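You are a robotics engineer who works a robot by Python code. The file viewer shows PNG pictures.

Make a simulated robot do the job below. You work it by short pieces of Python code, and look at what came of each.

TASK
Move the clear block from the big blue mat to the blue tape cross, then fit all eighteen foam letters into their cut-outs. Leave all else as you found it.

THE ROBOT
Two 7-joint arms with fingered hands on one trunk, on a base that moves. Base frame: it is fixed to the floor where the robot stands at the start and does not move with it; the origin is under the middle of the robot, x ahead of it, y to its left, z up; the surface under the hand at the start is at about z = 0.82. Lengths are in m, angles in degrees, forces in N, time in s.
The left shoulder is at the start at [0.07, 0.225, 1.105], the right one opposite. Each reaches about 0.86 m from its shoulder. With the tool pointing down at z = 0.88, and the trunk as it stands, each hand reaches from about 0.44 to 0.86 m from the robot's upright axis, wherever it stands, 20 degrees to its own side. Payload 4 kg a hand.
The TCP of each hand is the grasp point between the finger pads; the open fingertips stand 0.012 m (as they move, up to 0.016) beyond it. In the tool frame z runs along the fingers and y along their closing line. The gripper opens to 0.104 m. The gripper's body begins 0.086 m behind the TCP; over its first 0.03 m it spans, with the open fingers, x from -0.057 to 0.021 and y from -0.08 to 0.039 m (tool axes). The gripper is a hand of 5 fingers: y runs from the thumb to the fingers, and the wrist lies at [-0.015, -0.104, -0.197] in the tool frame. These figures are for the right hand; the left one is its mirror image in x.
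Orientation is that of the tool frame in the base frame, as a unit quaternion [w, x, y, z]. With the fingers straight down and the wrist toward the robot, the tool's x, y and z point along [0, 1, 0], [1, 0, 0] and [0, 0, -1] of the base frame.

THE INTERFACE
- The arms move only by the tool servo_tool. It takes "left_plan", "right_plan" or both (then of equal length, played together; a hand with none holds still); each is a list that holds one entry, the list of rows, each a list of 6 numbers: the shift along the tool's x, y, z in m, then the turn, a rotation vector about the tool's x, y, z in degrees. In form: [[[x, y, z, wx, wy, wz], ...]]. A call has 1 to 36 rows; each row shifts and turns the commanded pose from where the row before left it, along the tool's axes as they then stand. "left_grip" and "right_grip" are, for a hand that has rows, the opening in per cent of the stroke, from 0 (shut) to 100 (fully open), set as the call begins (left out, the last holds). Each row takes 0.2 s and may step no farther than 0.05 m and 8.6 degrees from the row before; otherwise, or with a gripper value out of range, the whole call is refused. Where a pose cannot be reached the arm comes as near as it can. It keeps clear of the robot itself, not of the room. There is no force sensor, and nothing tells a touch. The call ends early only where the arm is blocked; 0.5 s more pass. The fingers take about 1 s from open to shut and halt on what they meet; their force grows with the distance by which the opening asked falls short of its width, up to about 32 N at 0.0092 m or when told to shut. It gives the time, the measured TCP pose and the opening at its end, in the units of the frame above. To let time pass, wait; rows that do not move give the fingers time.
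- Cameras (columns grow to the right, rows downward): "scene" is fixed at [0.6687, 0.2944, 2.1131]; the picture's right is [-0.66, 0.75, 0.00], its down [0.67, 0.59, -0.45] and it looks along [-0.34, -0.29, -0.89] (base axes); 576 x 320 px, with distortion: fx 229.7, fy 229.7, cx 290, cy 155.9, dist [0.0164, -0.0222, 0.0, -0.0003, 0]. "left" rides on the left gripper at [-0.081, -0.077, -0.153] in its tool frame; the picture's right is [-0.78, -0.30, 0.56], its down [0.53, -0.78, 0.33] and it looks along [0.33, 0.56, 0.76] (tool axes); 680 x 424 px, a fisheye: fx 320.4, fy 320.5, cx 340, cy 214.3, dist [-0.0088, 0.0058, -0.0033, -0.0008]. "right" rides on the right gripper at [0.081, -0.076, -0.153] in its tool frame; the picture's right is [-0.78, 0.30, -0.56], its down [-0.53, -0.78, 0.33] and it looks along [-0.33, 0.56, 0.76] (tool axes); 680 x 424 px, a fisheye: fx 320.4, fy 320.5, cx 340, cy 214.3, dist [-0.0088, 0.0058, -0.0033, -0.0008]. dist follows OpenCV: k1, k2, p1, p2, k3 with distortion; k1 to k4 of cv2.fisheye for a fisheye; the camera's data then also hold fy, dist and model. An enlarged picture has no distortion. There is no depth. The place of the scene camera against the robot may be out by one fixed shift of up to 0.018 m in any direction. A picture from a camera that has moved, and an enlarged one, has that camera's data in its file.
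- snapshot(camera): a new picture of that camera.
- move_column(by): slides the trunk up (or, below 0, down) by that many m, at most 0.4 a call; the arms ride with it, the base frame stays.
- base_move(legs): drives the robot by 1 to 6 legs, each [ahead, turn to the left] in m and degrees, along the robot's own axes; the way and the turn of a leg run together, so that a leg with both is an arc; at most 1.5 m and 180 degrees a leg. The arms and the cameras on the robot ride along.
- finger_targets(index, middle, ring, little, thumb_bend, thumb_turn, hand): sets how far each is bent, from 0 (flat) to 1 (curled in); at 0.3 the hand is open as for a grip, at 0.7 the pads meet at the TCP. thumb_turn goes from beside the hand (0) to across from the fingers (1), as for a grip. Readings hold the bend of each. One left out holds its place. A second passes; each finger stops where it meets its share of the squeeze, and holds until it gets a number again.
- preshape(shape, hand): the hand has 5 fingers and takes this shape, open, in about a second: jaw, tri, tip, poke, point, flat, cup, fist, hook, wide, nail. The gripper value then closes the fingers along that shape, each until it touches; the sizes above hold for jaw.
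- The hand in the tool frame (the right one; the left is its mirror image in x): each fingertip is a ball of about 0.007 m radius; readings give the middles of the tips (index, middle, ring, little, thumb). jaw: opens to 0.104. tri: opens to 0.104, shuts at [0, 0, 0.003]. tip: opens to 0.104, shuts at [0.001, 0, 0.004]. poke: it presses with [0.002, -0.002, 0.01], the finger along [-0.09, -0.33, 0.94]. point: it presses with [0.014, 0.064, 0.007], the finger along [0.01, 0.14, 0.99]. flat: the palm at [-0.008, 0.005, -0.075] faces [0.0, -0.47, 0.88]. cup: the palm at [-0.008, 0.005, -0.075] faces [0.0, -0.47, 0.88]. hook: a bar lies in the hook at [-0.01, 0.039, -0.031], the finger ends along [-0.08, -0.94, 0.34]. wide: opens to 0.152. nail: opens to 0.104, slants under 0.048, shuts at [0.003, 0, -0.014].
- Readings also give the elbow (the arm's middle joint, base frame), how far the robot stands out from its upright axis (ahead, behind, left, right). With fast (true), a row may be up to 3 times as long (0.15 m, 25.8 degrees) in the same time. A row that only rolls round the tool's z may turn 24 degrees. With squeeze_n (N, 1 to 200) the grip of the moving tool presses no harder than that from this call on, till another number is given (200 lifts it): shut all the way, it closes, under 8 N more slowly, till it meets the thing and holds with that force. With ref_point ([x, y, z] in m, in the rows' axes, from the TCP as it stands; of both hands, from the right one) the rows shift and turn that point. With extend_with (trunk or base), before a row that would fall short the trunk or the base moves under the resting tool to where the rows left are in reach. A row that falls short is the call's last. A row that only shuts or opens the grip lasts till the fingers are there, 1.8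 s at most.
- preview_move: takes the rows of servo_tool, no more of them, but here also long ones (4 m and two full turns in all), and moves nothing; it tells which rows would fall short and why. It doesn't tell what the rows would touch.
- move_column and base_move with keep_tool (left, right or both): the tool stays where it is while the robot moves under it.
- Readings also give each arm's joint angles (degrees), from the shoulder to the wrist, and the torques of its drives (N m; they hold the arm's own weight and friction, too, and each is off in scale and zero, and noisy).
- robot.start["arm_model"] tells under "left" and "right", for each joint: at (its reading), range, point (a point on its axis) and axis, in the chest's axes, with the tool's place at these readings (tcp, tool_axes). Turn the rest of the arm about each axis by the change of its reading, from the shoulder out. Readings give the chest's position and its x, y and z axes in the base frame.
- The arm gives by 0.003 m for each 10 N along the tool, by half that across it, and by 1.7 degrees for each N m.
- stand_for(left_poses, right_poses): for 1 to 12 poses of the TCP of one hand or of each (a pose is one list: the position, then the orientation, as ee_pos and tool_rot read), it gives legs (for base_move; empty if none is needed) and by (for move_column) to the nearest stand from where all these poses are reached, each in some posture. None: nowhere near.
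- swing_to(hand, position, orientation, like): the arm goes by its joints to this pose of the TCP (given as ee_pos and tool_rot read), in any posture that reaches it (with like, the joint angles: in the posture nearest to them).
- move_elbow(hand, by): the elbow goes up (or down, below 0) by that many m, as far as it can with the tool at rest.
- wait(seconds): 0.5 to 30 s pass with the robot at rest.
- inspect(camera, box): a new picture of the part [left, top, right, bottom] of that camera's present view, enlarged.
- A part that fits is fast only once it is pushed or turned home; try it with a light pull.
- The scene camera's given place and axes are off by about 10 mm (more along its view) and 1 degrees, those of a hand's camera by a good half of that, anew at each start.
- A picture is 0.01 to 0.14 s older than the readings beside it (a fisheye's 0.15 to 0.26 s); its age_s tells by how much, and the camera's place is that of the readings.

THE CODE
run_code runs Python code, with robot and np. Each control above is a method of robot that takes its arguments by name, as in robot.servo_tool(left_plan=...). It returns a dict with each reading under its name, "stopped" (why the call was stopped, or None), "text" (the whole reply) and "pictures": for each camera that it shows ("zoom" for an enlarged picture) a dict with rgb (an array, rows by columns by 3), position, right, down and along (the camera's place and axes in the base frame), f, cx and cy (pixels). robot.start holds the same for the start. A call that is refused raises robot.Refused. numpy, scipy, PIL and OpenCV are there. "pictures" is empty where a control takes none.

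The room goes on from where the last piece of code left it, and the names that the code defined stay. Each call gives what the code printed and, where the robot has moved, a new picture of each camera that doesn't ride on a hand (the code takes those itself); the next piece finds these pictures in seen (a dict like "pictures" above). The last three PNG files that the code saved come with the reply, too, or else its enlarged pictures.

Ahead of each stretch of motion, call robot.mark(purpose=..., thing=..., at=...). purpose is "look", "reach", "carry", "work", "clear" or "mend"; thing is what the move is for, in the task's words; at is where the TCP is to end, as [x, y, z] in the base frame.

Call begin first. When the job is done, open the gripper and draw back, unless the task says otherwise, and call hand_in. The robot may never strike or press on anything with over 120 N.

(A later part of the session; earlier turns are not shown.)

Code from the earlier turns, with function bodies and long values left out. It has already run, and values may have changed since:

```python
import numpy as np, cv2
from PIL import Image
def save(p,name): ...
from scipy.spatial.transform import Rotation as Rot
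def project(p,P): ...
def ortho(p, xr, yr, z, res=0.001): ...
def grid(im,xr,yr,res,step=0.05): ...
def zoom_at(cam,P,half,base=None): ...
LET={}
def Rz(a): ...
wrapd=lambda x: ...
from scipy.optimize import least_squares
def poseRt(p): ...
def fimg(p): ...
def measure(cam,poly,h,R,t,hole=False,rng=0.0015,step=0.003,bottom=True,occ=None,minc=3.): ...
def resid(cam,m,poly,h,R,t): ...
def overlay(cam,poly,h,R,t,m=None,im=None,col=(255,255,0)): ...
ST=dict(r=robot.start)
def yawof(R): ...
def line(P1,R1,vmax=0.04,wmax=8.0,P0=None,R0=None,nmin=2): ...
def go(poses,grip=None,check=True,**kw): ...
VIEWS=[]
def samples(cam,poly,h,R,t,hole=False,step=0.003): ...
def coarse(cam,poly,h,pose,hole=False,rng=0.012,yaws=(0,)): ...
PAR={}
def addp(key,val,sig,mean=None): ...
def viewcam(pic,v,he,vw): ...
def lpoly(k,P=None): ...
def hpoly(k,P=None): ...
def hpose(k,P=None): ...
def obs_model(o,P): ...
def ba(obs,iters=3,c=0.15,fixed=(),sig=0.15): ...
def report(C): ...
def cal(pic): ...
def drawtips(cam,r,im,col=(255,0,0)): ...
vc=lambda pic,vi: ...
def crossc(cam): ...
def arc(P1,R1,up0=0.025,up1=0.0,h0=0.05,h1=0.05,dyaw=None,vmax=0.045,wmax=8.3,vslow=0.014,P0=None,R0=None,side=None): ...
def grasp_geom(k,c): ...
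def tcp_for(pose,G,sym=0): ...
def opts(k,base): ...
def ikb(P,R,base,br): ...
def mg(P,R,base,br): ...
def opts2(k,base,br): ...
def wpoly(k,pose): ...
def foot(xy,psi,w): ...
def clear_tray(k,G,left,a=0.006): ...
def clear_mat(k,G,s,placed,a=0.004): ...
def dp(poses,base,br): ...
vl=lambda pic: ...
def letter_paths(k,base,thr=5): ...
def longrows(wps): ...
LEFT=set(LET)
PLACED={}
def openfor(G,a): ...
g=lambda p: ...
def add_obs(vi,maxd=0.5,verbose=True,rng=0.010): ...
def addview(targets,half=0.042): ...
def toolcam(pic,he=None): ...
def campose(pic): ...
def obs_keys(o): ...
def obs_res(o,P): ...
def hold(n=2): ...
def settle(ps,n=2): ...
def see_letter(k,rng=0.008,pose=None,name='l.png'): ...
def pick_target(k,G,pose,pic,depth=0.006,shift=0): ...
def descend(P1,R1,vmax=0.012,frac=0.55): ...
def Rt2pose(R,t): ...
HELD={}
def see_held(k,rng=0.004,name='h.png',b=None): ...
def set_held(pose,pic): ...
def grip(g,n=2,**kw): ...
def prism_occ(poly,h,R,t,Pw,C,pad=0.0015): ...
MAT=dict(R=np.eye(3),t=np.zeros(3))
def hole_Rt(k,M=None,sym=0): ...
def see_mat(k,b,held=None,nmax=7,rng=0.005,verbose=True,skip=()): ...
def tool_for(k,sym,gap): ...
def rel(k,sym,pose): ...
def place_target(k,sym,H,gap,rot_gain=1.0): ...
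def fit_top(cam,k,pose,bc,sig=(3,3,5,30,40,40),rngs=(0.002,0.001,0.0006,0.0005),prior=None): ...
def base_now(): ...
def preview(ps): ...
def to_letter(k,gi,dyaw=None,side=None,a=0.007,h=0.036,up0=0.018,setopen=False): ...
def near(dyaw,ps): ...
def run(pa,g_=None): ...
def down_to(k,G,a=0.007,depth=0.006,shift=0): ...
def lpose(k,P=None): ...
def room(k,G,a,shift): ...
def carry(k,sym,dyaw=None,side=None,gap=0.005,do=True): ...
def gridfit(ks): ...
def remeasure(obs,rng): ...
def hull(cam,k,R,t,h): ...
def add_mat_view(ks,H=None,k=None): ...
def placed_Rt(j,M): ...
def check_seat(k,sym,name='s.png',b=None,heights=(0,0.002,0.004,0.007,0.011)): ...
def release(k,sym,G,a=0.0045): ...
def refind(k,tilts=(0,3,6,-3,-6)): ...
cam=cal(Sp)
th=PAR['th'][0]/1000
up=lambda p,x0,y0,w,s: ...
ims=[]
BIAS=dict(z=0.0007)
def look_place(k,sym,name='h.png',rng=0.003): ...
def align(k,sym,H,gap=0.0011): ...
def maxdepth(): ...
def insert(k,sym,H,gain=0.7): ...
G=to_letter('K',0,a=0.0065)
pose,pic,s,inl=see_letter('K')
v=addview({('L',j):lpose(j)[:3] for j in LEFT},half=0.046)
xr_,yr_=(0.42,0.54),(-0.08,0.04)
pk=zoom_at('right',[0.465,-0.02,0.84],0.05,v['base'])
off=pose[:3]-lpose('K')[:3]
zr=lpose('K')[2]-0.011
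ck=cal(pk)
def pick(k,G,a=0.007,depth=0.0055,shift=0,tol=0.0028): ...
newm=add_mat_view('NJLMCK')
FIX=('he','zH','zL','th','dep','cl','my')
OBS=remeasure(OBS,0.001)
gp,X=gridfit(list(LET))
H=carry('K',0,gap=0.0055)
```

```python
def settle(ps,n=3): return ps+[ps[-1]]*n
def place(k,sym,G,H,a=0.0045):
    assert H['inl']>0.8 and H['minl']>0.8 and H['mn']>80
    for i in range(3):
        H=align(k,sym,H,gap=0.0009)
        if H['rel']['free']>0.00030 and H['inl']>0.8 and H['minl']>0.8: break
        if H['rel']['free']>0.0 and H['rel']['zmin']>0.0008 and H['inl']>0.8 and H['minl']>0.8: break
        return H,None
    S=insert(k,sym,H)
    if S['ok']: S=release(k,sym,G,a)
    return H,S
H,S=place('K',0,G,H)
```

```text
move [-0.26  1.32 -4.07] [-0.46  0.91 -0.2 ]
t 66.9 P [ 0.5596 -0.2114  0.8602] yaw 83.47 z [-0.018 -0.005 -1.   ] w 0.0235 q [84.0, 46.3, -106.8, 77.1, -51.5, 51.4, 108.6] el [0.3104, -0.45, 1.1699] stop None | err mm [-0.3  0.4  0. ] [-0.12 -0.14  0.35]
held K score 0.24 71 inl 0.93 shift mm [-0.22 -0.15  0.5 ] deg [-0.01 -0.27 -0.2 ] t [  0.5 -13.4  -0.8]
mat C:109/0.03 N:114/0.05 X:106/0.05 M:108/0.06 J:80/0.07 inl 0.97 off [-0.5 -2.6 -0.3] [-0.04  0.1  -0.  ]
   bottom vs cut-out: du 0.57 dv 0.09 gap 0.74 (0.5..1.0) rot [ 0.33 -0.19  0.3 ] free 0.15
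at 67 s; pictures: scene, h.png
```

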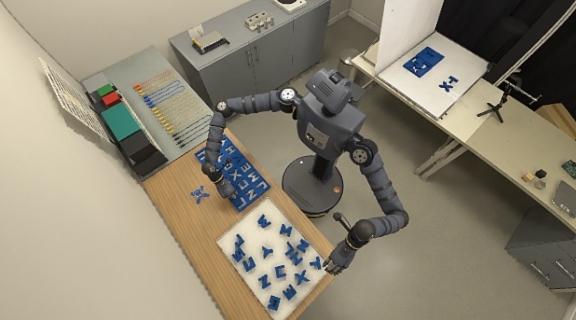

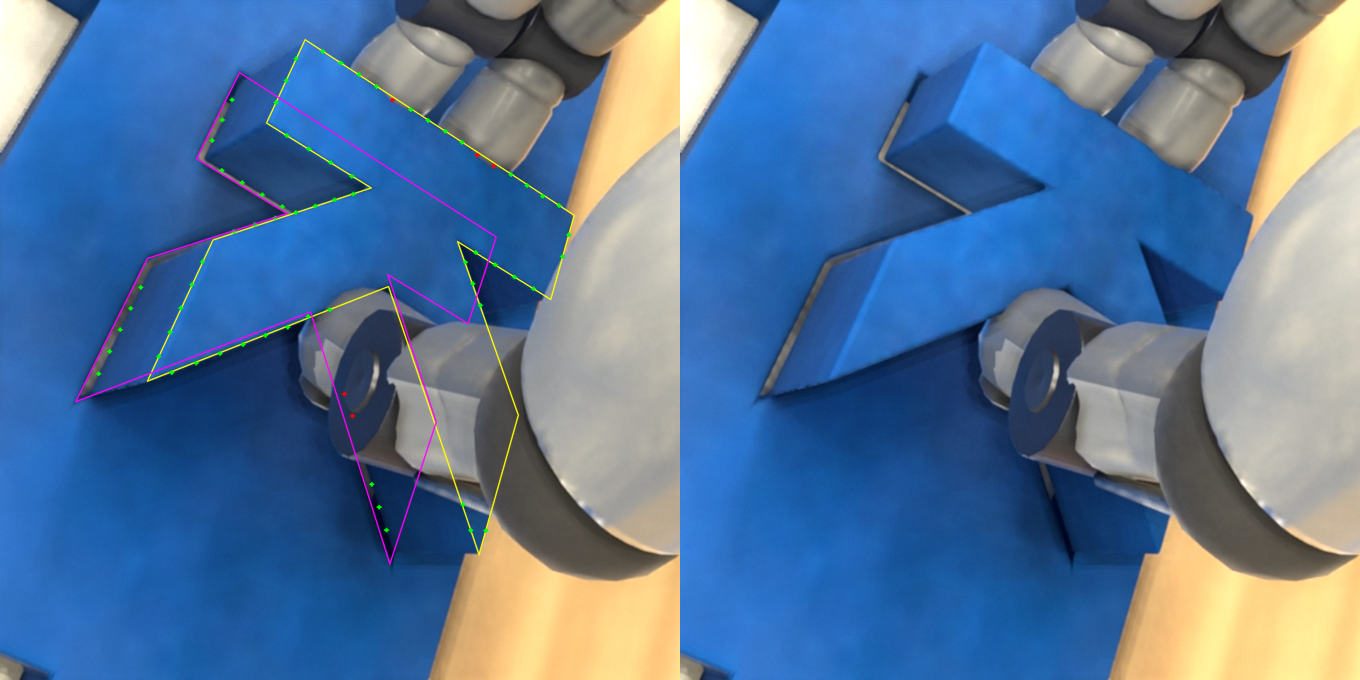

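```python
def insert(k,sym,H,gain=1.0):
    depth=maxdepth(); Pt,Rt=place_target(k,sym,H,-depth); Pt[:2]=ST['P'][:2]+gain*(Pt[:2]-ST['P'][:2])
    dy=np.radians(wrapd(np.degrees(yawof(Rt)-yawof(ST['R'])))); Rn=Rz(dy*0.8)@ST['R']
    # keep the letter's middle on target with the turn actually made
    Pc,Rc=campose(H['pic']); c=HELD['t']+HELD['R']@[0,0,-PAR['th'][0]/1000]; Pt=Pt+(Rt-Rn)@c
    robot.mark(purpose='carry',thing='foam letter '+k,at=list(Pt)); z0=ST['P'][2]
    ps=[(np.r_[Pt[:2],z0+(Pt[2]-z0)*a],Rn) for a in (0,0.06,0.22,0.5,0.8,1.0)]
    go(settle(ps,2))
    exp=PAR['dep'][0]/1000-depth
    S=check_seat(k,sym,name='s0.png',heights=(exp-0.001,exp+0.001,0.008,0.011)); PLACED.pop(k); print('   expected proud %.1f'%(exp*1000)); S['ok']=S['top'].max()<0.008 and np.abs(S['rv']).max()<3
    return S
S=insert('K',0,H)
if S['ok']: S=release('K',0,G)
```

```text
move [ 0.15  0.48 -9.38] [ 0.23  0.3  -0.3 ]
t 68.6 P [ 0.5607 -0.2108  0.8568] yaw 82.78 z [-0.016 -0.003 -1.   ] w 0.0264 q [83.6, 46.0, -106.8, 76.8, -51.6, 50.6, 108.8] el [0.3122, -0.4478, 1.1689] stop None | err mm [0.8 0.4 6. ] [-0.02 -0.26 -0.1 ]
mat C:109/0.04 N:114/0.06 X:128/0.05 M:108/0.07 J:81/0.08 inl 0.95 off [-0.1 -2.2 -0.8] [-0.09  0.07 -0.03]
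   seat K du -0.11 dv -0.69 proud 12.18 (12.0..12.4) rot [ 0.28 -0.13 -2.06] 78 inl 0.96
   expected proud 2.6
at 69 s; pictures: scene, s0.png
```

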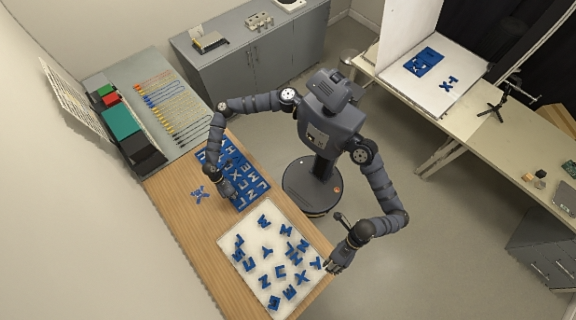

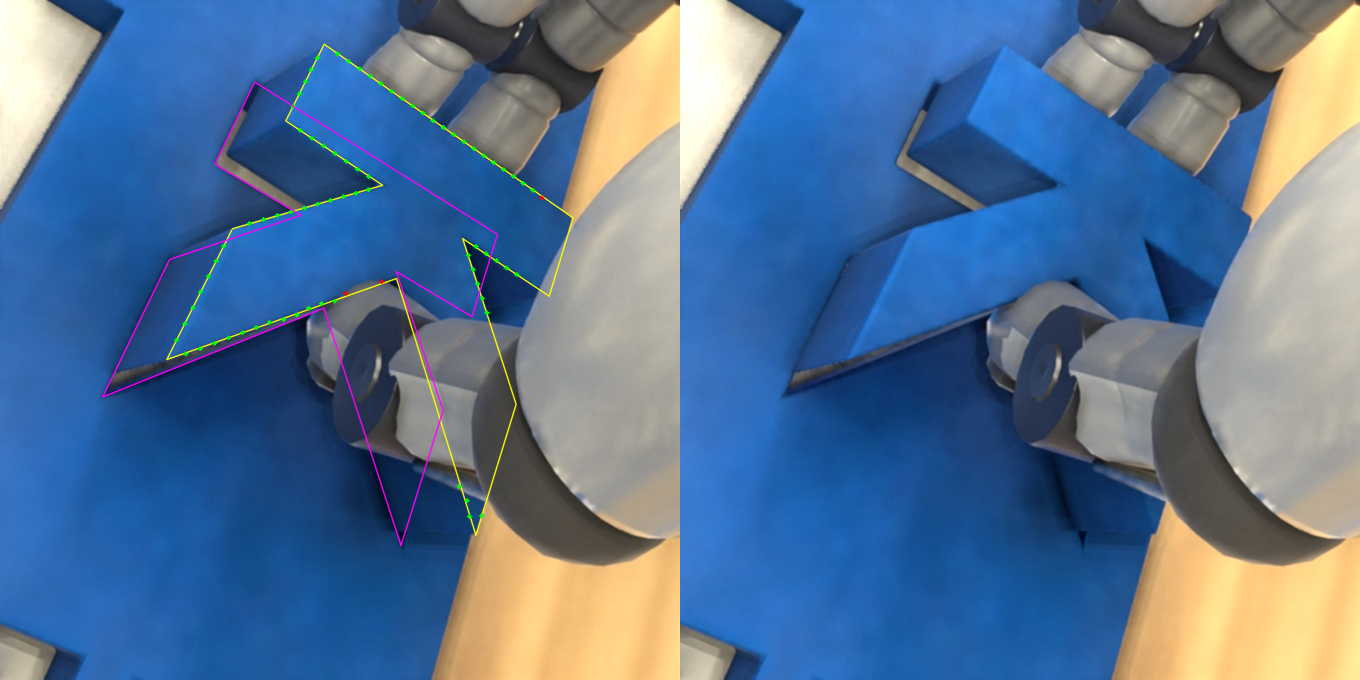

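```python
sb=robot.snapshot(camera='scene')['pictures']['scene']
def scene_pic(P):
    uv=project(sb,np.array(P)+[0.025,0.003,0]); return robot.inspect(camera='scene',box=[int(uv[0])-48,int(uv[1])-26,int(uv[0])+48,int(uv[1])+27])['pictures']['zoom']
sp=scene_pic(hpose('C')[:3]+[0.02,-0.04,0]); fimg(sp); print(sp['f'])
dep=PAR['dep'][0]/1000; I3=dict(R=np.eye(3),t=np.zeros(3))
def scene_fit(sp,js,x0=None,rngs=(0.003,0.002,0.0015)):
    c0=hpose('X')[:3]
    def Mx(x): Rv=Rot.from_rotvec(x[3:]/1000).as_matrix(); return dict(R=Rv,t=c0-Rv@c0+x[:3]/1000)
    if x0 is None:
        sh=[]
        for j in js[:4]:
            p0=hpose(j)+[0.024,0.003,0,0,0,0]; p1,s=coarse(sp,hpoly(j),dep,p0,True,rng=0.012); sh.append((p1-hpose(j))[:3])
        x0=np.r_[np.median(sh,0)*1000,0,0,0]
    x=x0
    for rg in rngs:
        ms={j:measure(sp,hpoly(j),dep,*hole_Rt(j,Mx(x)),hole=True,rng=rg) for j in js}; ms={j:m for j,m in ms.items() if m is not None}
        f=lambda x:np.concatenate([resid(sp,m,hpoly(j),dep,*hole_Rt(j,Mx(x))) for j,m in ms.items()]+[0.3*(x-x0)/[20,20,20,20,20,30]])
        x=least_squares(f,x,loss='cauchy',f_scale=0.3).x
    print('scene mat',x.round(1),np.median(np.abs(f(x))).round(2)); return Mx(x),x
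Msc,xs=scene_fit(sp,'NLJMCSE')
Rh,t_h=hole_Rt('K',Msc); R=Rh@Rot.from_rotvec(np.radians(S['rv'])).as_matrix(); t=t_h+Rh@S['c']
im=np.clip(sp['rgb']*1.5,0,255).astype(np.uint8); raw=im.copy()
for j in 'NLJMCSE': overlay(sp,hpoly(j),0,*hole_Rt(j,Msc),im=im,col=(255,0,255))
overlay(sp,lpoly('K'),0,R,t,im=im)
Image.fromarray(np.vstack([raw,im])).resize((1152,1280),Image.BICUBIC).save('an.png')
```

```text
1382.1
scene mat [ 26.7   4.4   4.9 -10.5 -17.1   5.5] 0.07
at 69 s; pictures: an.png
```

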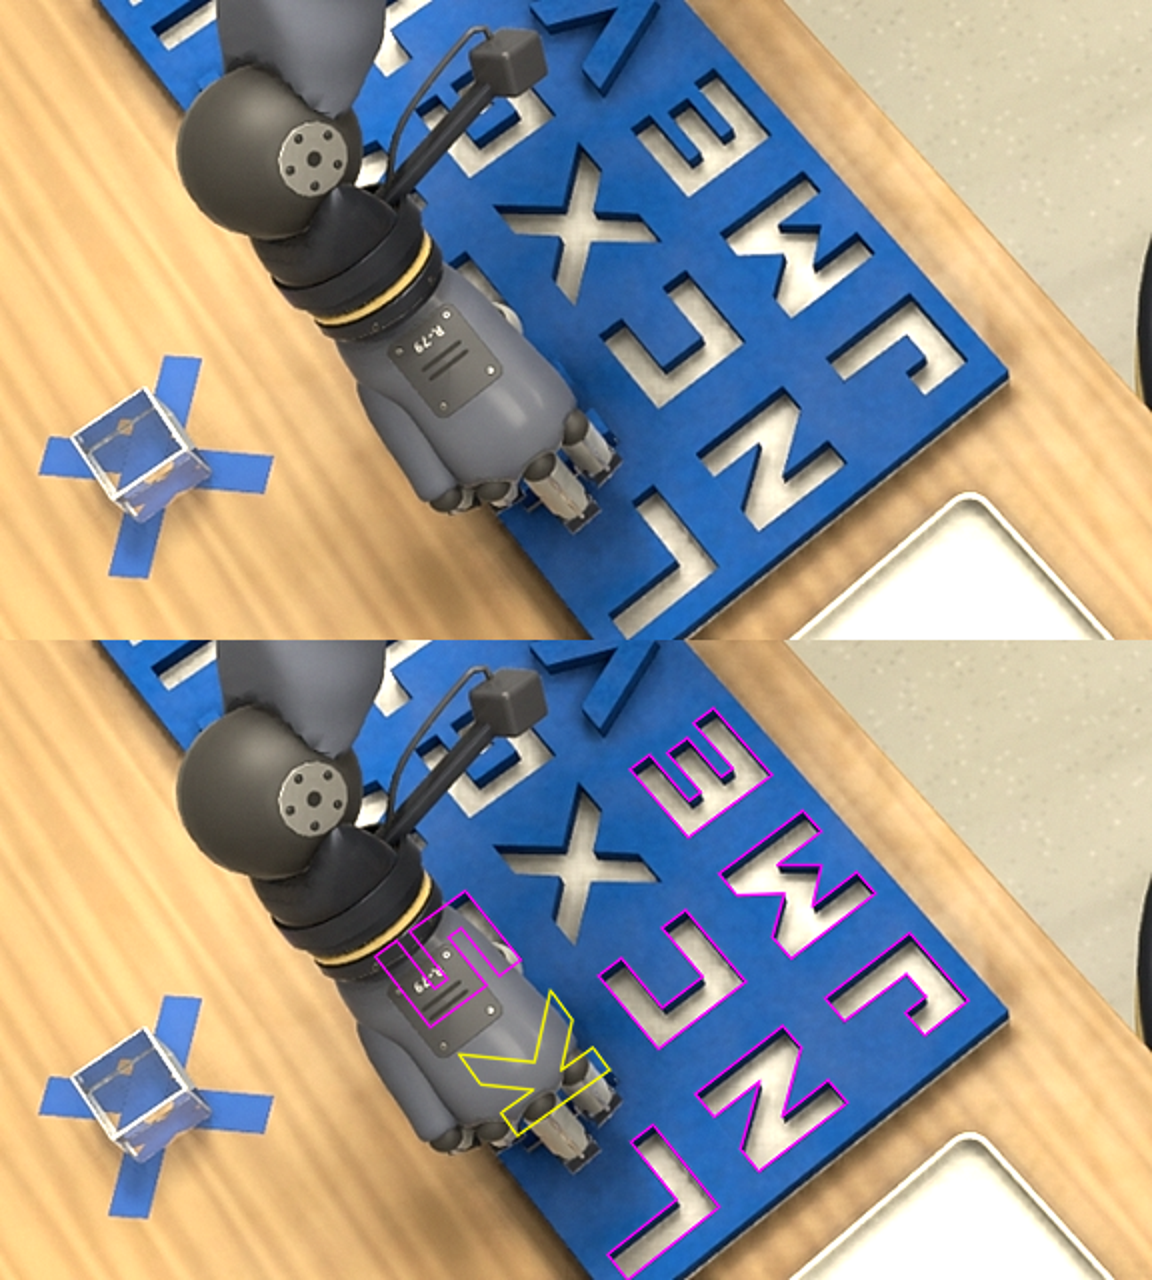

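```python
for k_,js in (('V','EXGHTM'),('F','UZTGH')):
    sp=scene_pic(hpose(k_)[:3]+([0.02,0,0] if k_=='V' else [-0.04,-0.0,0])); fimg(sp); Msc,x_=scene_fit(sp,js,xs)
    Rh,t_h=hole_Rt(k_,Msc); R,t=placed_Rt(k_,Msc); p0=Rt2pose(R,t); pose=p0.copy()
    for rg in (0.002,0.0015):
        m=measure(sp,lpoly(k_),0.01,*poseRt(pose),rng=rg,bottom=False,step=0.002,minc=1.5)
        s_=least_squares(lambda x:resid(sp,m,lpoly(k_),0.01,*poseRt(p0+np.r_[x[:2],0,x[2],0,0]/1000)),np.zeros(3),loss='cauchy',f_scale=0.2); pose=p0+np.r_[s_.x[:2],0,s_.x[2],0,0]/1000
    print(k_,'scene minus hand, in letter axes',(Rh.T@(pose-p0)[:3]*1000).round(2),len(m['t']),np.median(np.abs(s_.fun)).round(2),'scene ray',(Rh.T@(t-sp['position'])/(sp['position'][2]-t[2])).round(2))
BIAS['z']=0.0
HELD0=dict(HELD); Rh,t_h=hole_Rt('K'); set_held(Rt2pose(Rh@Rot.from_rotvec(np.radians(S['rv'])).as_matrix(),t_h+Rh@S['c']),S['pic'])
H=look_place('K',0,name=None)
cam=H['cam']; R,t=poseRt(H['pose']); Rh,t_h=hole_Rt('K'); ims=[]
for x0,y0 in [(180,50),(70,250),(330,420)]:
    u=up(cam,x0,y0,160,3); raw=np.clip(u['rgb']*2.,0,255).astype(np.uint8); im=overlay(u,hpoly('K'),0,Rh,t_h,im=raw.copy(),col=(255,0,255)); im=overlay(u,lpoly('K'),0,R,t,im=im); im=overlay(u,lpoly('K'),0,R,t-R[:,2]*th,im=im,col=(0,255,0)); ims.append(np.vstack([raw,im]))
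Image.fromarray(np.hstack(ims)).save('an.png')
```

```text
scene mat [ 26.6   4.    3.9 -11.2 -15.9   5.2] 0.07
V scene minus hand, in letter axes [-0.17 -0.2   0.  ] 103 0.09 scene ray [ 0.53 -0.15 -1.  ]
scene mat [ 26.5   3.4   3.3 -10.2 -14.9   5.3] 0.06
Traceback (most recent call last):
  File "code65", line 7, in <module>
    s_=least_squares(lambda x:resid(sp,m,lpoly(k_),0.01,*poseRt(p0+np.r_[x[:2],0,x[2],0,0]/1000)),np.zeros(3),loss='cauchy',f_scale=0.2); pose=p0+np.r_[s_.x[:2],0,s_.x[2],0,0]/1000
  File "code65", line 7, in <lambda>
    s_=least_squares(lambda x:resid(sp,m,lpoly(k_),0.01,*poseRt(p0+np.r_[x[:2],0,x[2],0,0]/1000)),np.zeros(3),loss='cauchy',f_scale=0.2); pose=p0+np.r_[s_.x[:2],0,s_.x[2],0,0]/1000
                              ~~~~~^^^^^^^^^^^^^^^^^^^^^^^^^^^^^^^^^^^^^^^^^^^^^^^^^^^^^^^^^^^^^^
  File "code11", line 65, in resid
    uv=project(cam,mpts(poly,h,m['ei'],m['t'],m['lev'])@R.T+t)
                               ~^^^^^^
TypeError: 'NoneType' object is not subscriptable
at 69 s; pictures: 547_zoom.png, 548_zoom.png
```

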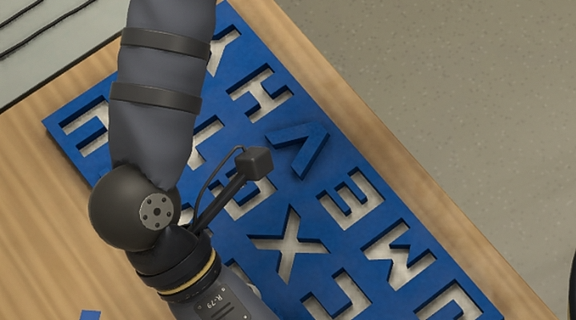

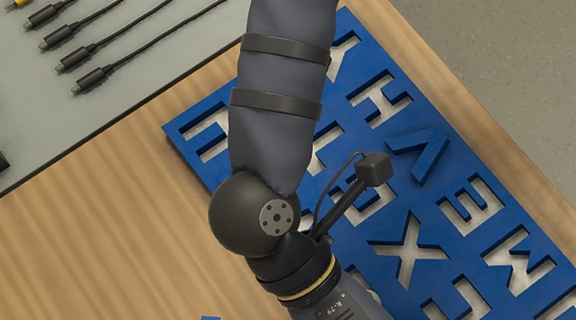

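```python
BIAS['z']=0.0
HELD0=dict(HELD); Rh,t_h=hole_Rt('K'); set_held(Rt2pose(Rh@Rot.from_rotvec(np.radians(S['rv'])).as_matrix(),t_h+Rh@S['c']),S['pic'])
H=look_place('K',0,name=None)
cam=H['cam']; R,t=poseRt(H['pose']); Rh,t_h=hole_Rt('K'); ims=[]
for x0,y0 in [(180,50),(70,250),(330,430)]:
    u=up(cam,x0,y0,160,3); raw=np.clip(u['rgb']*2.,0,255).astype(np.uint8); im=overlay(u,hpoly('K'),0,Rh,t_h,im=raw.copy(),col=(255,0,255)); im=overlay(u,lpoly('K'),0,R,t,im=im); im=overlay(u,lpoly('K'),0,R,t-R[:,2]*th,im=im,col=(0,255,0)); ims.append(np.vstack([raw,im]))
Image.fromarray(np.hstack(ims)).save('an.png')
print(ST['r']['right_fingertips'],ST['r']['right_joint torques'])
```

```text
held K score 0.24 70 inl 0.96 shift mm [ 0.13  0.16 -0.31] deg [ 0.08 -0.23 -0.17] t [  1.3 -14.3  -2.8]
mat K:3/0.02 C:118/0.04 N:114/0.06 X:127/0.06 M:109/0.08 J:79/0.07 inl 0.94 off [-0.1 -2.2 -0.8] [-0.11  0.09 -0.01]
   bottom vs cut-out: du -0.22 dv -0.48 gap 0.53 (0.4..0.7) rot [ 0.27 -0.09 -2.  ] free -0.60
[[0.0093, 0.0172, 0.0034], [-0.0093, 0.0162, 0.0032], [-0.025, -0.0043, -0.0659], [-0.0368, -0.0058, -0.0693], [0.0015, -0.0219, 0.0027]] [10.84, -0.8, 3.14, 1.13, -0.09, -0.38, -0.16]
at 69 s; pictures: an.png
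```

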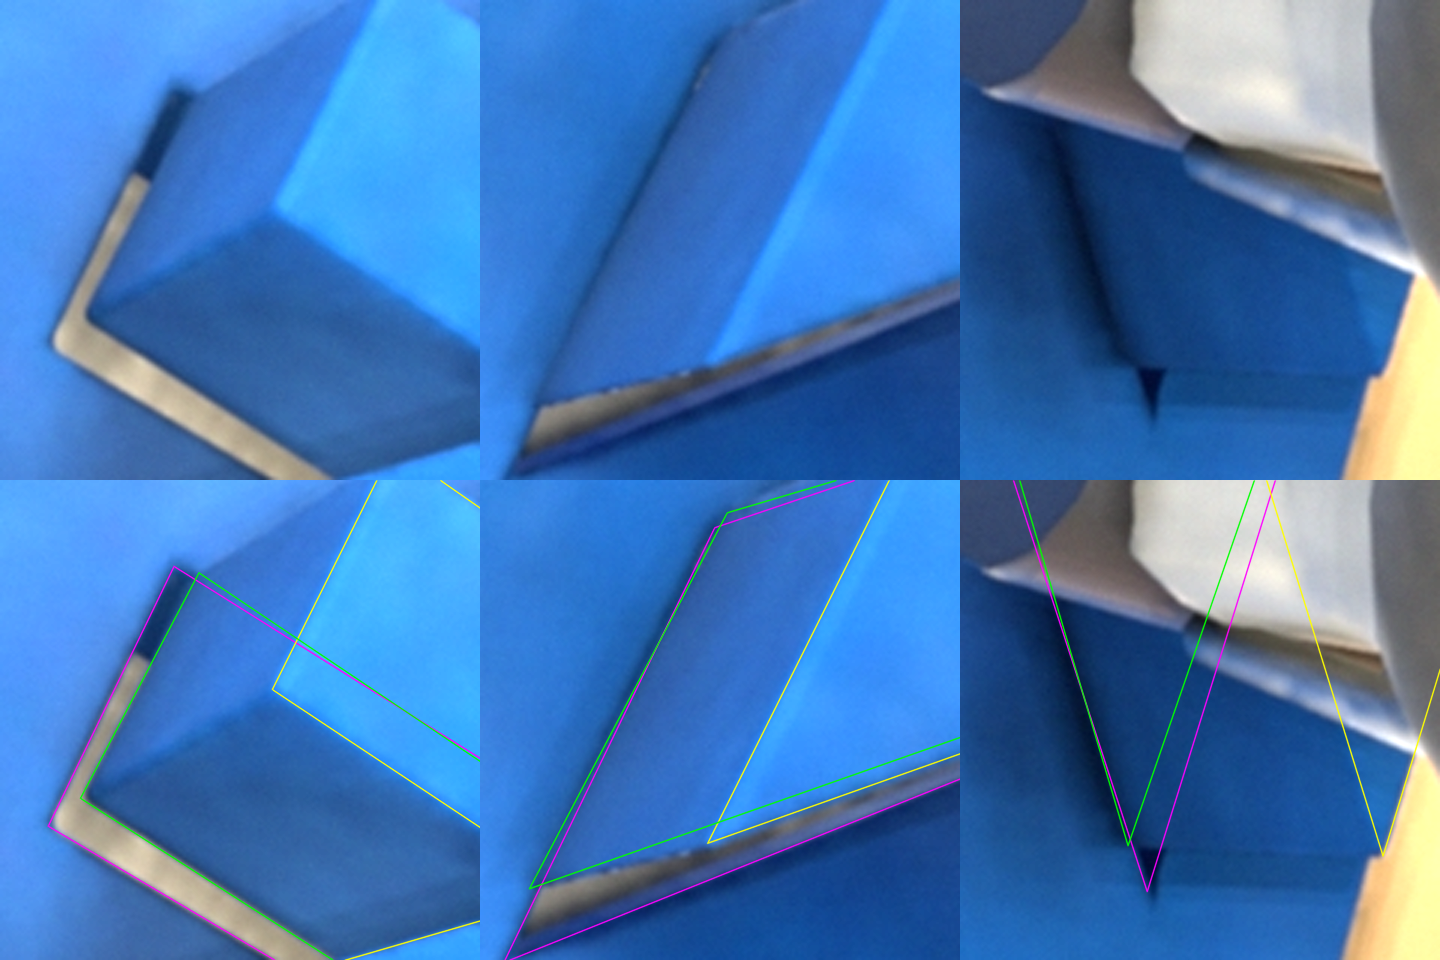

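```python
BIAS['z']=0.0002; G0=0.00035   # fitted gap at which the letter touches the mat
def step_to(k,sym,H,gap,vert=0.0,rot=True,gain=1.0,n=None):
    # correct sideways while going down; the last 'vert' metres are straight down
    Pc,Rc=campose(H['pic']); Pd,Rd=tool_for(k,sym,gap+G0); rv=Rot.from_matrix(Rd@Rc.T).as_rotvec()
    if not rot: rv=np.array([0,0,rv[2]*(abs(rv[2])>np.radians(0.2))])
    dR=Rot.from_rotvec(rv).as_matrix(); c=HELD['t']+HELD['R']@[0,0,-PAR['th'][0]/1000]
    d=Pd+Rd@c-dR@Rc@c-Pc; d[:2]*=gain
    print('   move',np.round(d*1000,2),np.degrees(rv).round(2)); Pt=ST['P']+d; Rt=dR@ST['R']
    vert=min(vert,max(0,-d[2]))
    ps=line(Pt+[0,0,vert],Rt,vmax=0.005,nmin=1 if vert>0 else 2)+([(Pt+[0,0,vert*0.4],Rt),(Pt,Rt)] if vert>0 else [])
    return go(settle(ps))
robot.mark(purpose='mend',thing='foam letter K',at=list(ST['P']+[0,0,0.015]))
go(settle(line(ST['P']+[0,0,0.0155],ST['R'],vmax=0.007)))
H=look_place('K',0)
robot.mark(purpose='carry',thing='foam letter K',at=list(ST['P']-[0,0,0.016]))
step_to('K',0,H,0.004,vert=0.0045); H=look_place('K',0)
```

```text
t 70.1 P [ 0.561  -0.2118  0.8674] yaw 82.78 z [-0.02  -0.005 -1.   ] w 0.0245 q [84.8, 46.6, -106.8, 77.8, -51.8, 51.5, 109.8] el [0.3093, -0.45, 1.1738] stop None | err mm [ 1.1 -0.6  1.1] [-0.12 -0.02 -0.1 ]
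held K score 0.24 69 inl 0.99 shift mm [ 1.25  0.7  -1.15] deg [ 2.69 -0.34  0.18] t [  0.1 -13.4  -1.7]
mat K:14/0.02 C:109/0.04 N:114/0.06 X:107/0.05 M:108/0.07 J:80/0.08 inl 0.96 off [-0.2 -1.9 -1.4] [-0.07  0.07 -0.02]
   bottom vs cut-out: du -0.18 dv 0.81 gap 8.97 (8.8..9.1) rot [-0.08 -0.29  0.81] free -0.37
   move [-0.69 -0.2  -4.55] [ 0.27 -0.12 -0.81]
t 71.4 P [ 0.5597 -0.2142  0.8619] yaw 82.32 z [-0.02  -0.003 -1.   ] w 0.0236 q [84.4, 46.7, -106.9, 77.9, -52.0, 50.8, 110.0] el [0.3083, -0.4533, 1.1705] stop None | err mm [ 0.5 -2.8  0.2] [-0.29  0.08  0.25]
held K score 0.24 69 inl 0.97 shift mm [-0.72 -0.1  -0.05] deg [-1.19  0.22  0.24] t [  0.7 -13.5  -1.5]
mat K:4/0.01 C:120/0.04 N:114/0.06 X:116/0.05 M:108/0.08 J:80/0.08 inl 0.93 off [ 0.3 -1.3 -0.5] [0.02 0.07 0.14]
   bottom vs cut-out: du 0.39 dv -0.86 gap 4.07 (3.9..4.2) rot [-0.2   0.17 -0.89] free -0.60
at 71 s; pictures: scene, h.png
```

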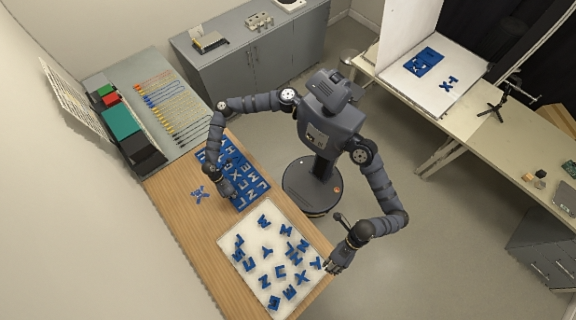

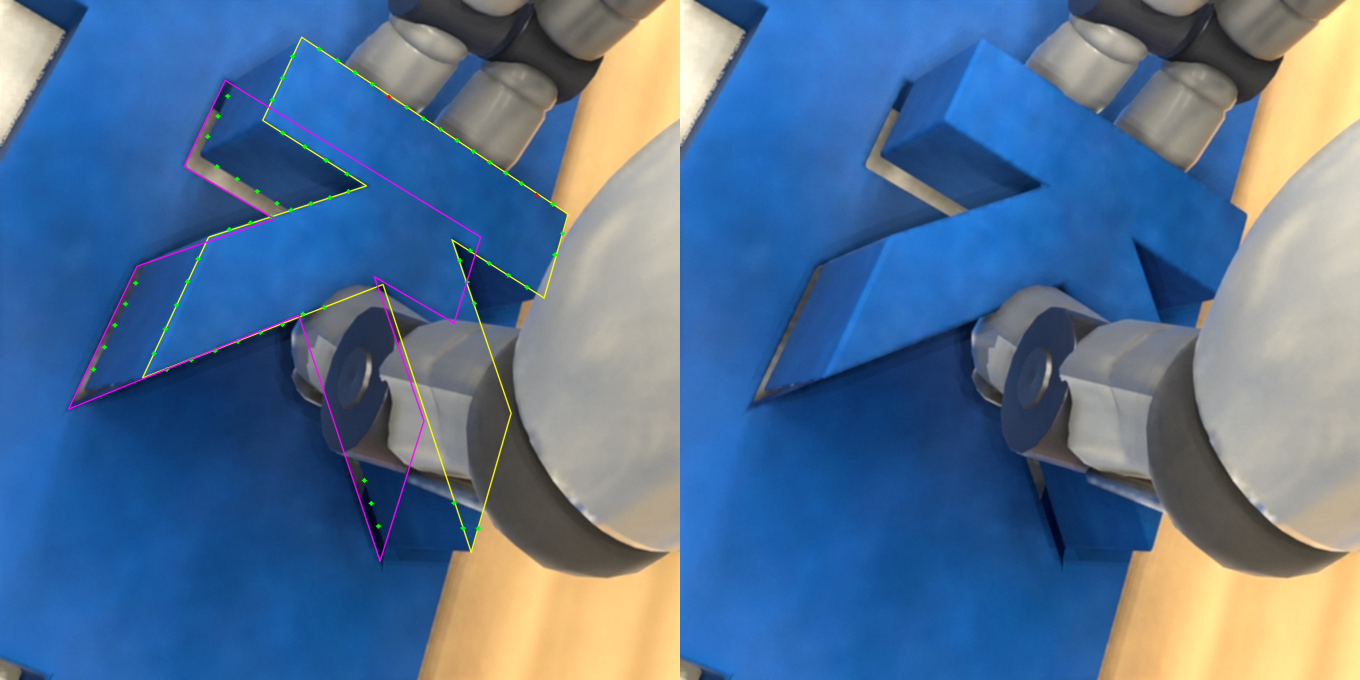

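```python
for i in range(2):
    r=robot.wait(seconds=0.7); ST['r']=r; print(r['right_bend'],r['right_width']); H=look_place('K',0)
```

```text
[0.62, 0.62, 1.0, 1.0, 0.59, 1.0] 0.0236
held K score 0.24 69 inl 0.93 shift mm [-0.29 -0.07  0.21] deg [-0.42  0.31  0.15] t [  0.9 -13.6  -1.5]
mat K:4/0.01 C:109/0.03 N:114/0.06 X:109/0.05 M:108/0.07 J:80/0.08 inl 0.96 off [ 0.3 -1.4 -0.6] [0.01 0.08 0.13]
   bottom vs cut-out: du 0.31 dv -0.91 gap 4.29 (4.1..4.5) rot [-0.11  0.29 -1.29] free -0.83
[0.62, 0.62, 1.0, 1.0, 0.59, 1.0] 0.0236
held K score 0.24 68 inl 0.94 shift mm [-0.12 -0.06  0.17] deg [0.02 0.34 0.16] t [  0.9 -13.5  -1.4]
mat K:3/0.00 C:109/0.03 N:114/0.05 X:112/0.05 M:109/0.07 J:81/0.08 inl 0.96 off [ 0.3 -1.5 -0.5] [0.03 0.07 0.13]
   bottom vs cut-out: du 0.33 dv -0.95 gap 4.22 (4.0..4.4) rot [-0.14  0.29 -1.27] free -0.86
at 73 s; pictures: scene, h.png
```

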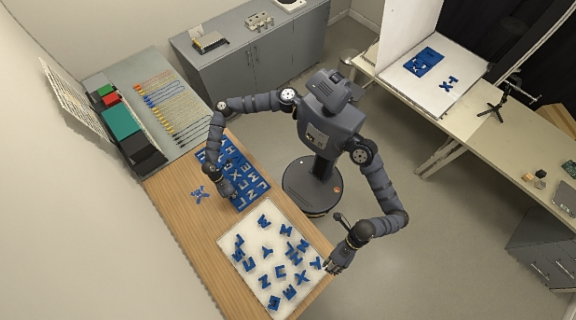

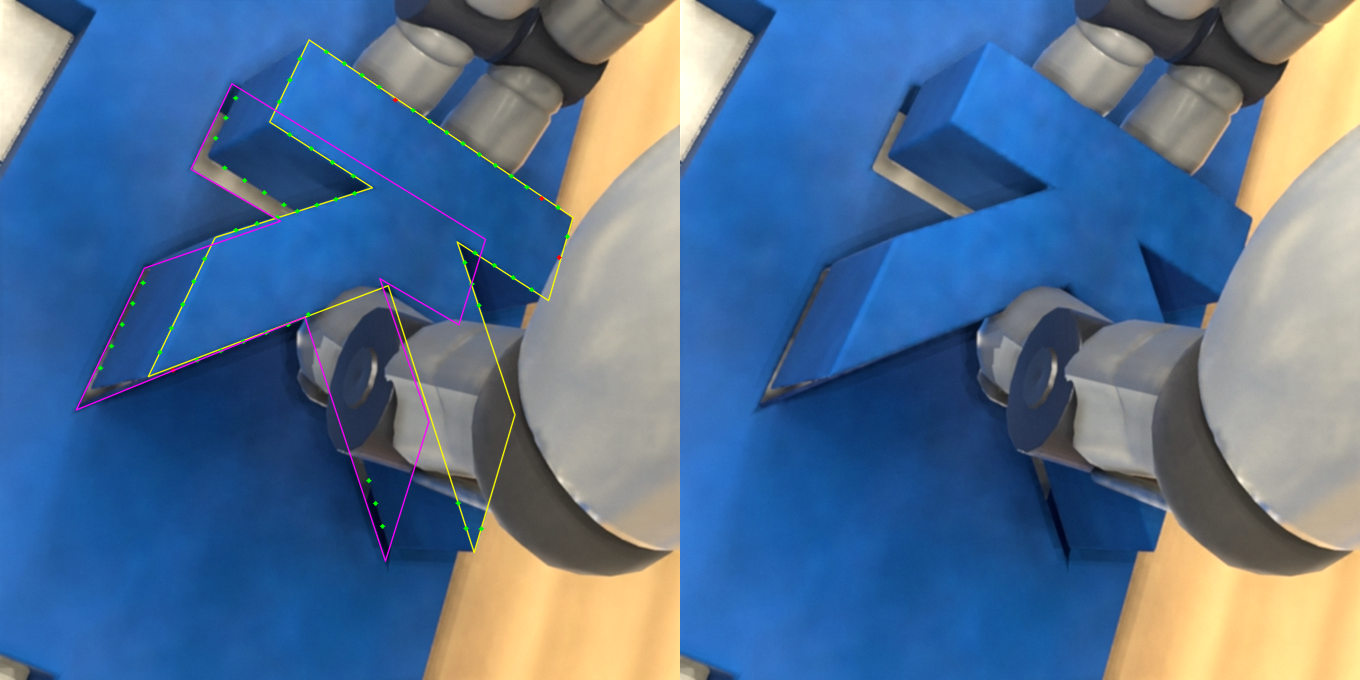

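```python
step_to('K',0,H,0.0010,vert=0.0015,rot=False); H=look_place('K',0)
```

```text
move [ 0.69  0.25 -2.87] [0.   0.   1.27]
t 74.1 P [ 0.5606 -0.2113  0.8599] yaw 83.35 z [-0.022 -0.005 -1.   ] w 0.0244 q [83.8, 46.1, -106.6, 76.8, -51.6, 51.5, 108.5] el [0.3116, -0.4525, 1.171] stop None | err mm [ 0.7 -0.1  1.1] [-0.38  0.2   0.01]
held K score 0.25 71 inl 0.97 shift mm [ 0.16 -0.05  0.53] deg [ 0.5  -0.25  0.25] t [  0.6 -13.5  -1.8]
mat K:10/0.06 C:109/0.03 N:113/0.06 X:107/0.06 M:109/0.07 J:80/0.07 inl 0.96 off [-0.3 -2.5  0. ] [ 0.02  0.02 -0.02]
   bottom vs cut-out: du -0.15 dv 0.64 gap 1.09 (0.9..1.3) rot [-0.19 -0.29  0.25] free 0.05
at 74 s; pictures: scene, h.png
```

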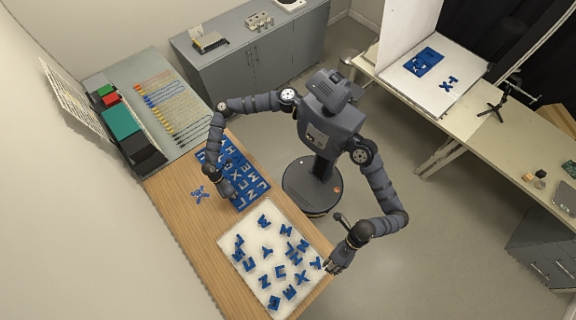

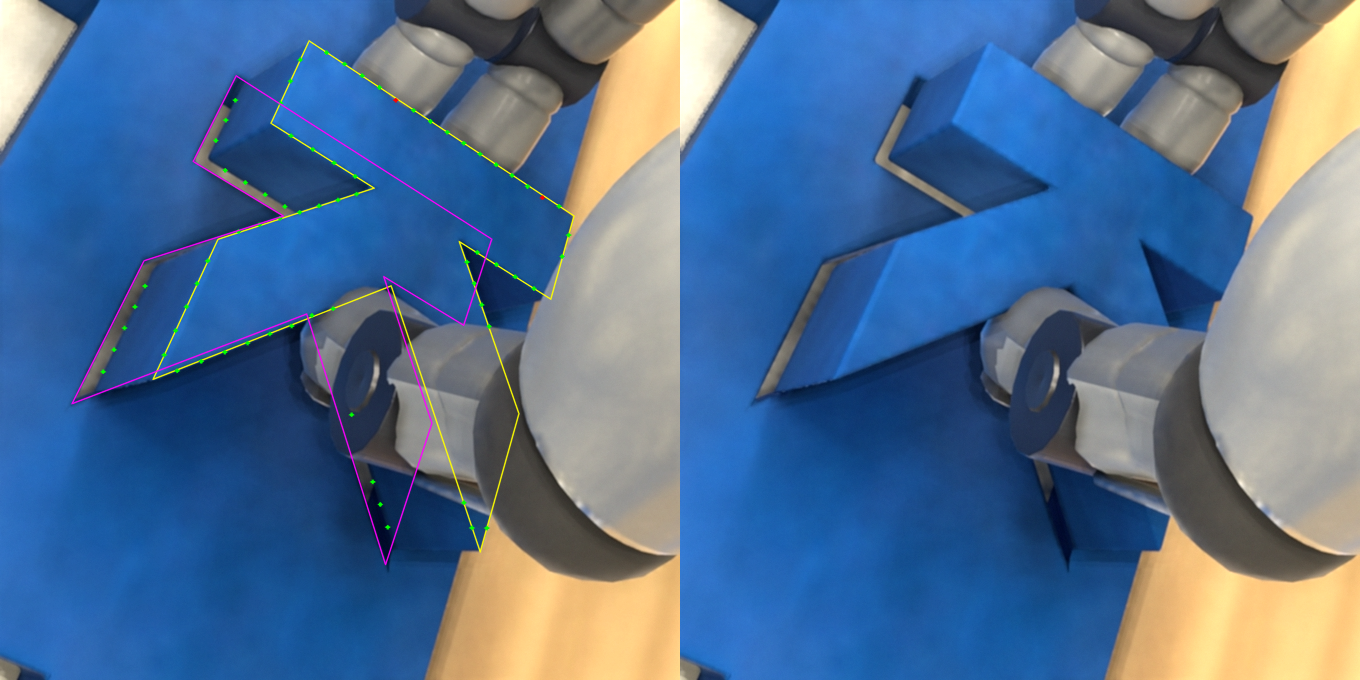

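```python
def touch(k,sym,H,depth=0.0016,gain=0.9):
    Pc,Rc=campose(H['pic']); Pd,Rd=tool_for(k,sym,-depth+G0); c=HELD['t']+HELD['R']@[0,0,-PAR['th'][0]/1000]
    rv=Rot.from_matrix(Rd@Rc.T).as_rotvec(); rv=np.array([0,0,rv[2]*(abs(rv[2])>np.radians(0.35))]); dR=Rot.from_rotvec(rv).as_matrix()
    d=Pd+Rd@c-dR@Rc@c-Pc; d[:2]*=gain; print('   move',np.round(d*1000,2),np.degrees(rv).round(2)); P0=ST['P'].copy(); Rt=dR@ST['R']
    go(settle([(P0+d*[1,1,0.1],Rt),(P0+d*[1,1,0.45],Rt),(P0+d,Rt)]))
    S=check_seat(k,sym,name='s0.png',heights=(0.008,0.0095,0.011,0.012)); PLACED.pop(k)
    S['in']=S['top'].max()<0.0116 and S['proud']<0.0112
    return S
S=touch('K',0,H); print(S['in'])
```

```text
move [-0.59 -0.06 -2.34] [ 0.  0. -0.]
t 75.4 P [ 0.5608 -0.212   0.8559] yaw 83.35 z [-0.02  -0.005 -1.   ] w 0.0244 q [83.6, 46.1, -106.6, 76.9, -51.6, 51.3, 108.4] el [0.3085, -0.4481, 1.1699] stop None | err mm [ 1.5 -0.8 -0.6] [-0.39  0.09  0.01]
mat C:109/0.03 N:113/0.05 X:107/0.05 M:108/0.07 J:79/0.07 inl 0.95 off [ 0.3 -2.7 -0.6] [0.01 0.04 0.04]
   seat K du 0.43 dv -0.32 proud 11.34 (11.1..11.6) rot [-0.21 -0.45  0.21] 77 inl 0.97
False
at 75 s; pictures: scene, s0.png
```

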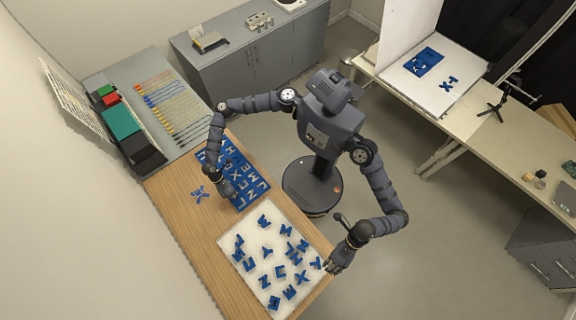

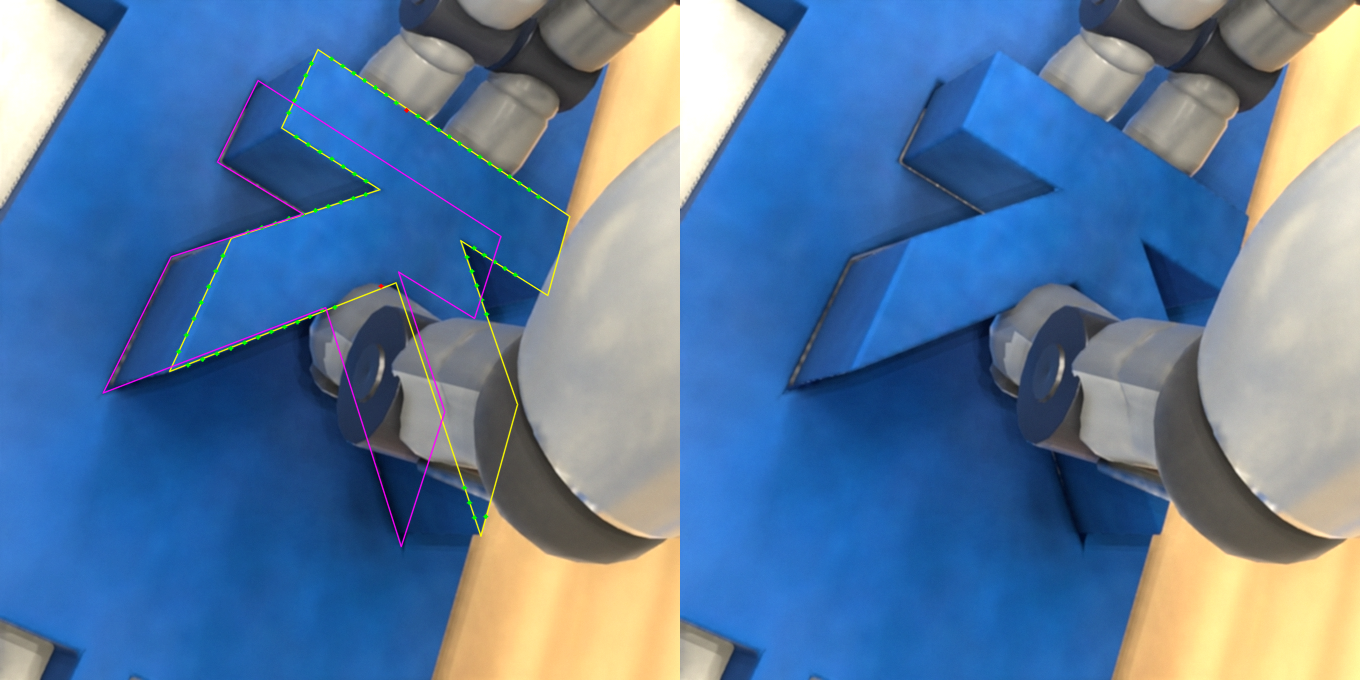

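```python
H=look_place('K',0)
```

```text
held K score 0.23 70 inl 0.91 shift mm [-0.99 -0.67  1.76] deg [ 0.08 -0.97  1.18] t [  1.5 -14.2  -3.3]
mat C:109/0.03 N:113/0.05 X:106/0.06 M:108/0.06 J:79/0.07 inl 0.95 off [ 0.3 -2.6 -0.6] [0.01 0.05 0.04]
   bottom vs cut-out: du 1.40 dv -1.28 gap 1.17 (0.2..2.1) rot [-1.   -1.12  0.31] free -1.06
at 75 s; pictures: h.png
```

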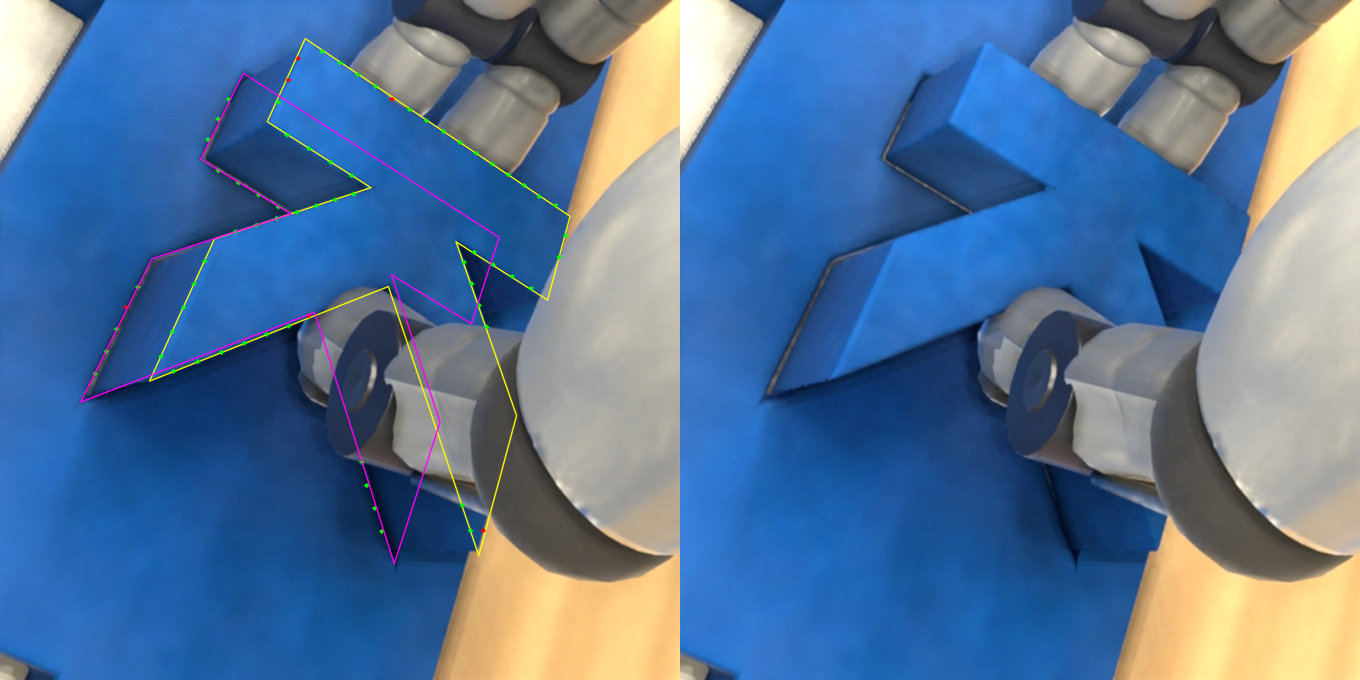

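```python
HELD['t']=np.array([0.0006,-0.0135,-0.0016])
def hand_gap(k,b):
    # gap of the letter's underside if it has not moved in the fingers
    Pc,Rc=campose(b); Rh,t_h=hole_Rt(k); c=Pc+Rc@(HELD['t']+HELD['R']@[0,0,-PAR['th'][0]/1000]); return (Rh.T@(c-t_h))[2]-G0
print(hand_gap('K',H['base']))
go(settle(line(ST['P']-[0,0,0.003],ST['R'],vmax=0.002),2))
S=check_seat('K',0,name='s0.png',heights=(0.008,0.0095,0.011,0.012)); PLACED.pop('K'); g_=hand_gap('K',S['base']); print(g_)
if g_<-0.0025 and S['top'].max()<0.0105:
    go(settle(line(ST['P']-[0,0,0.0072+g_],ST['R'],vmax=0.003),1)); S=release('K',0,G)
```

```text
-0.0007148648577630229
t 76.3 P [ 0.5603 -0.2112  0.8541] yaw 83.35 z [-0.02  -0.005 -1.   ] w 0.0244 q [83.2, 46.0, -106.6, 76.7, -51.6, 51.1, 108.3] el [0.3125, -0.4456, 1.1693] stop None | err mm [1.  0.  0.6] [-0.39  0.09  0.01]
mat C:109/0.03 N:113/0.06 X:109/0.06 M:107/0.07 J:79/0.07 inl 0.96 off [ 0.2 -2.4 -1.1] [-0.03 -0.    0.09]
   seat K du 0.09 dv -0.62 proud 8.60 (8.2..9.0) rot [-0.16 -0.78  0.18] 77 inl 0.94
-0.00398889150940346
t 77.1 P [ 0.5599 -0.2124  0.851 ] yaw 83.35 z [-0.02  -0.005 -1.   ] w 0.0244 q [82.8, 45.9, -106.5, 76.4, -51.6, 50.9, 107.9] el [0.3129, -0.4462, 1.1654] stop None | err mm [ 0.6 -1.2  0.7] [-0.39  0.09  0.01]
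t 78.9 P [ 0.5599 -0.2123  0.8512] yaw 83.35 z [-0.02  -0.005 -1.   ] w 0.0405 q [82.8, 45.9, -106.6, 76.4, -51.6, 50.9, 107.9] el [0.3129, -0.4462, 1.1654] stop None | err mm [ 0.6 -1.1  0.9] [-0.39  0.09  0.01]
tips [[0.0083, 0.0276, 0.0039], [-0.009, 0.028, 0.0038], [-0.0004, -0.0279, 0.0028]]
mat C:120/0.04 N:113/0.05 X:118/0.05 M:107/0.07 J:78/0.07 inl 0.94 off [ 0.3 -2.6 -0.1] [-0.05  0.03  0.08]
   seat K du -0.45 dv -0.36 proud 0.59 (0.3..0.8) rot [ 0.28 -0.29 -0.05] 85 inl 1.00
at 79 s; pictures: scene, s0.png, s.png
```

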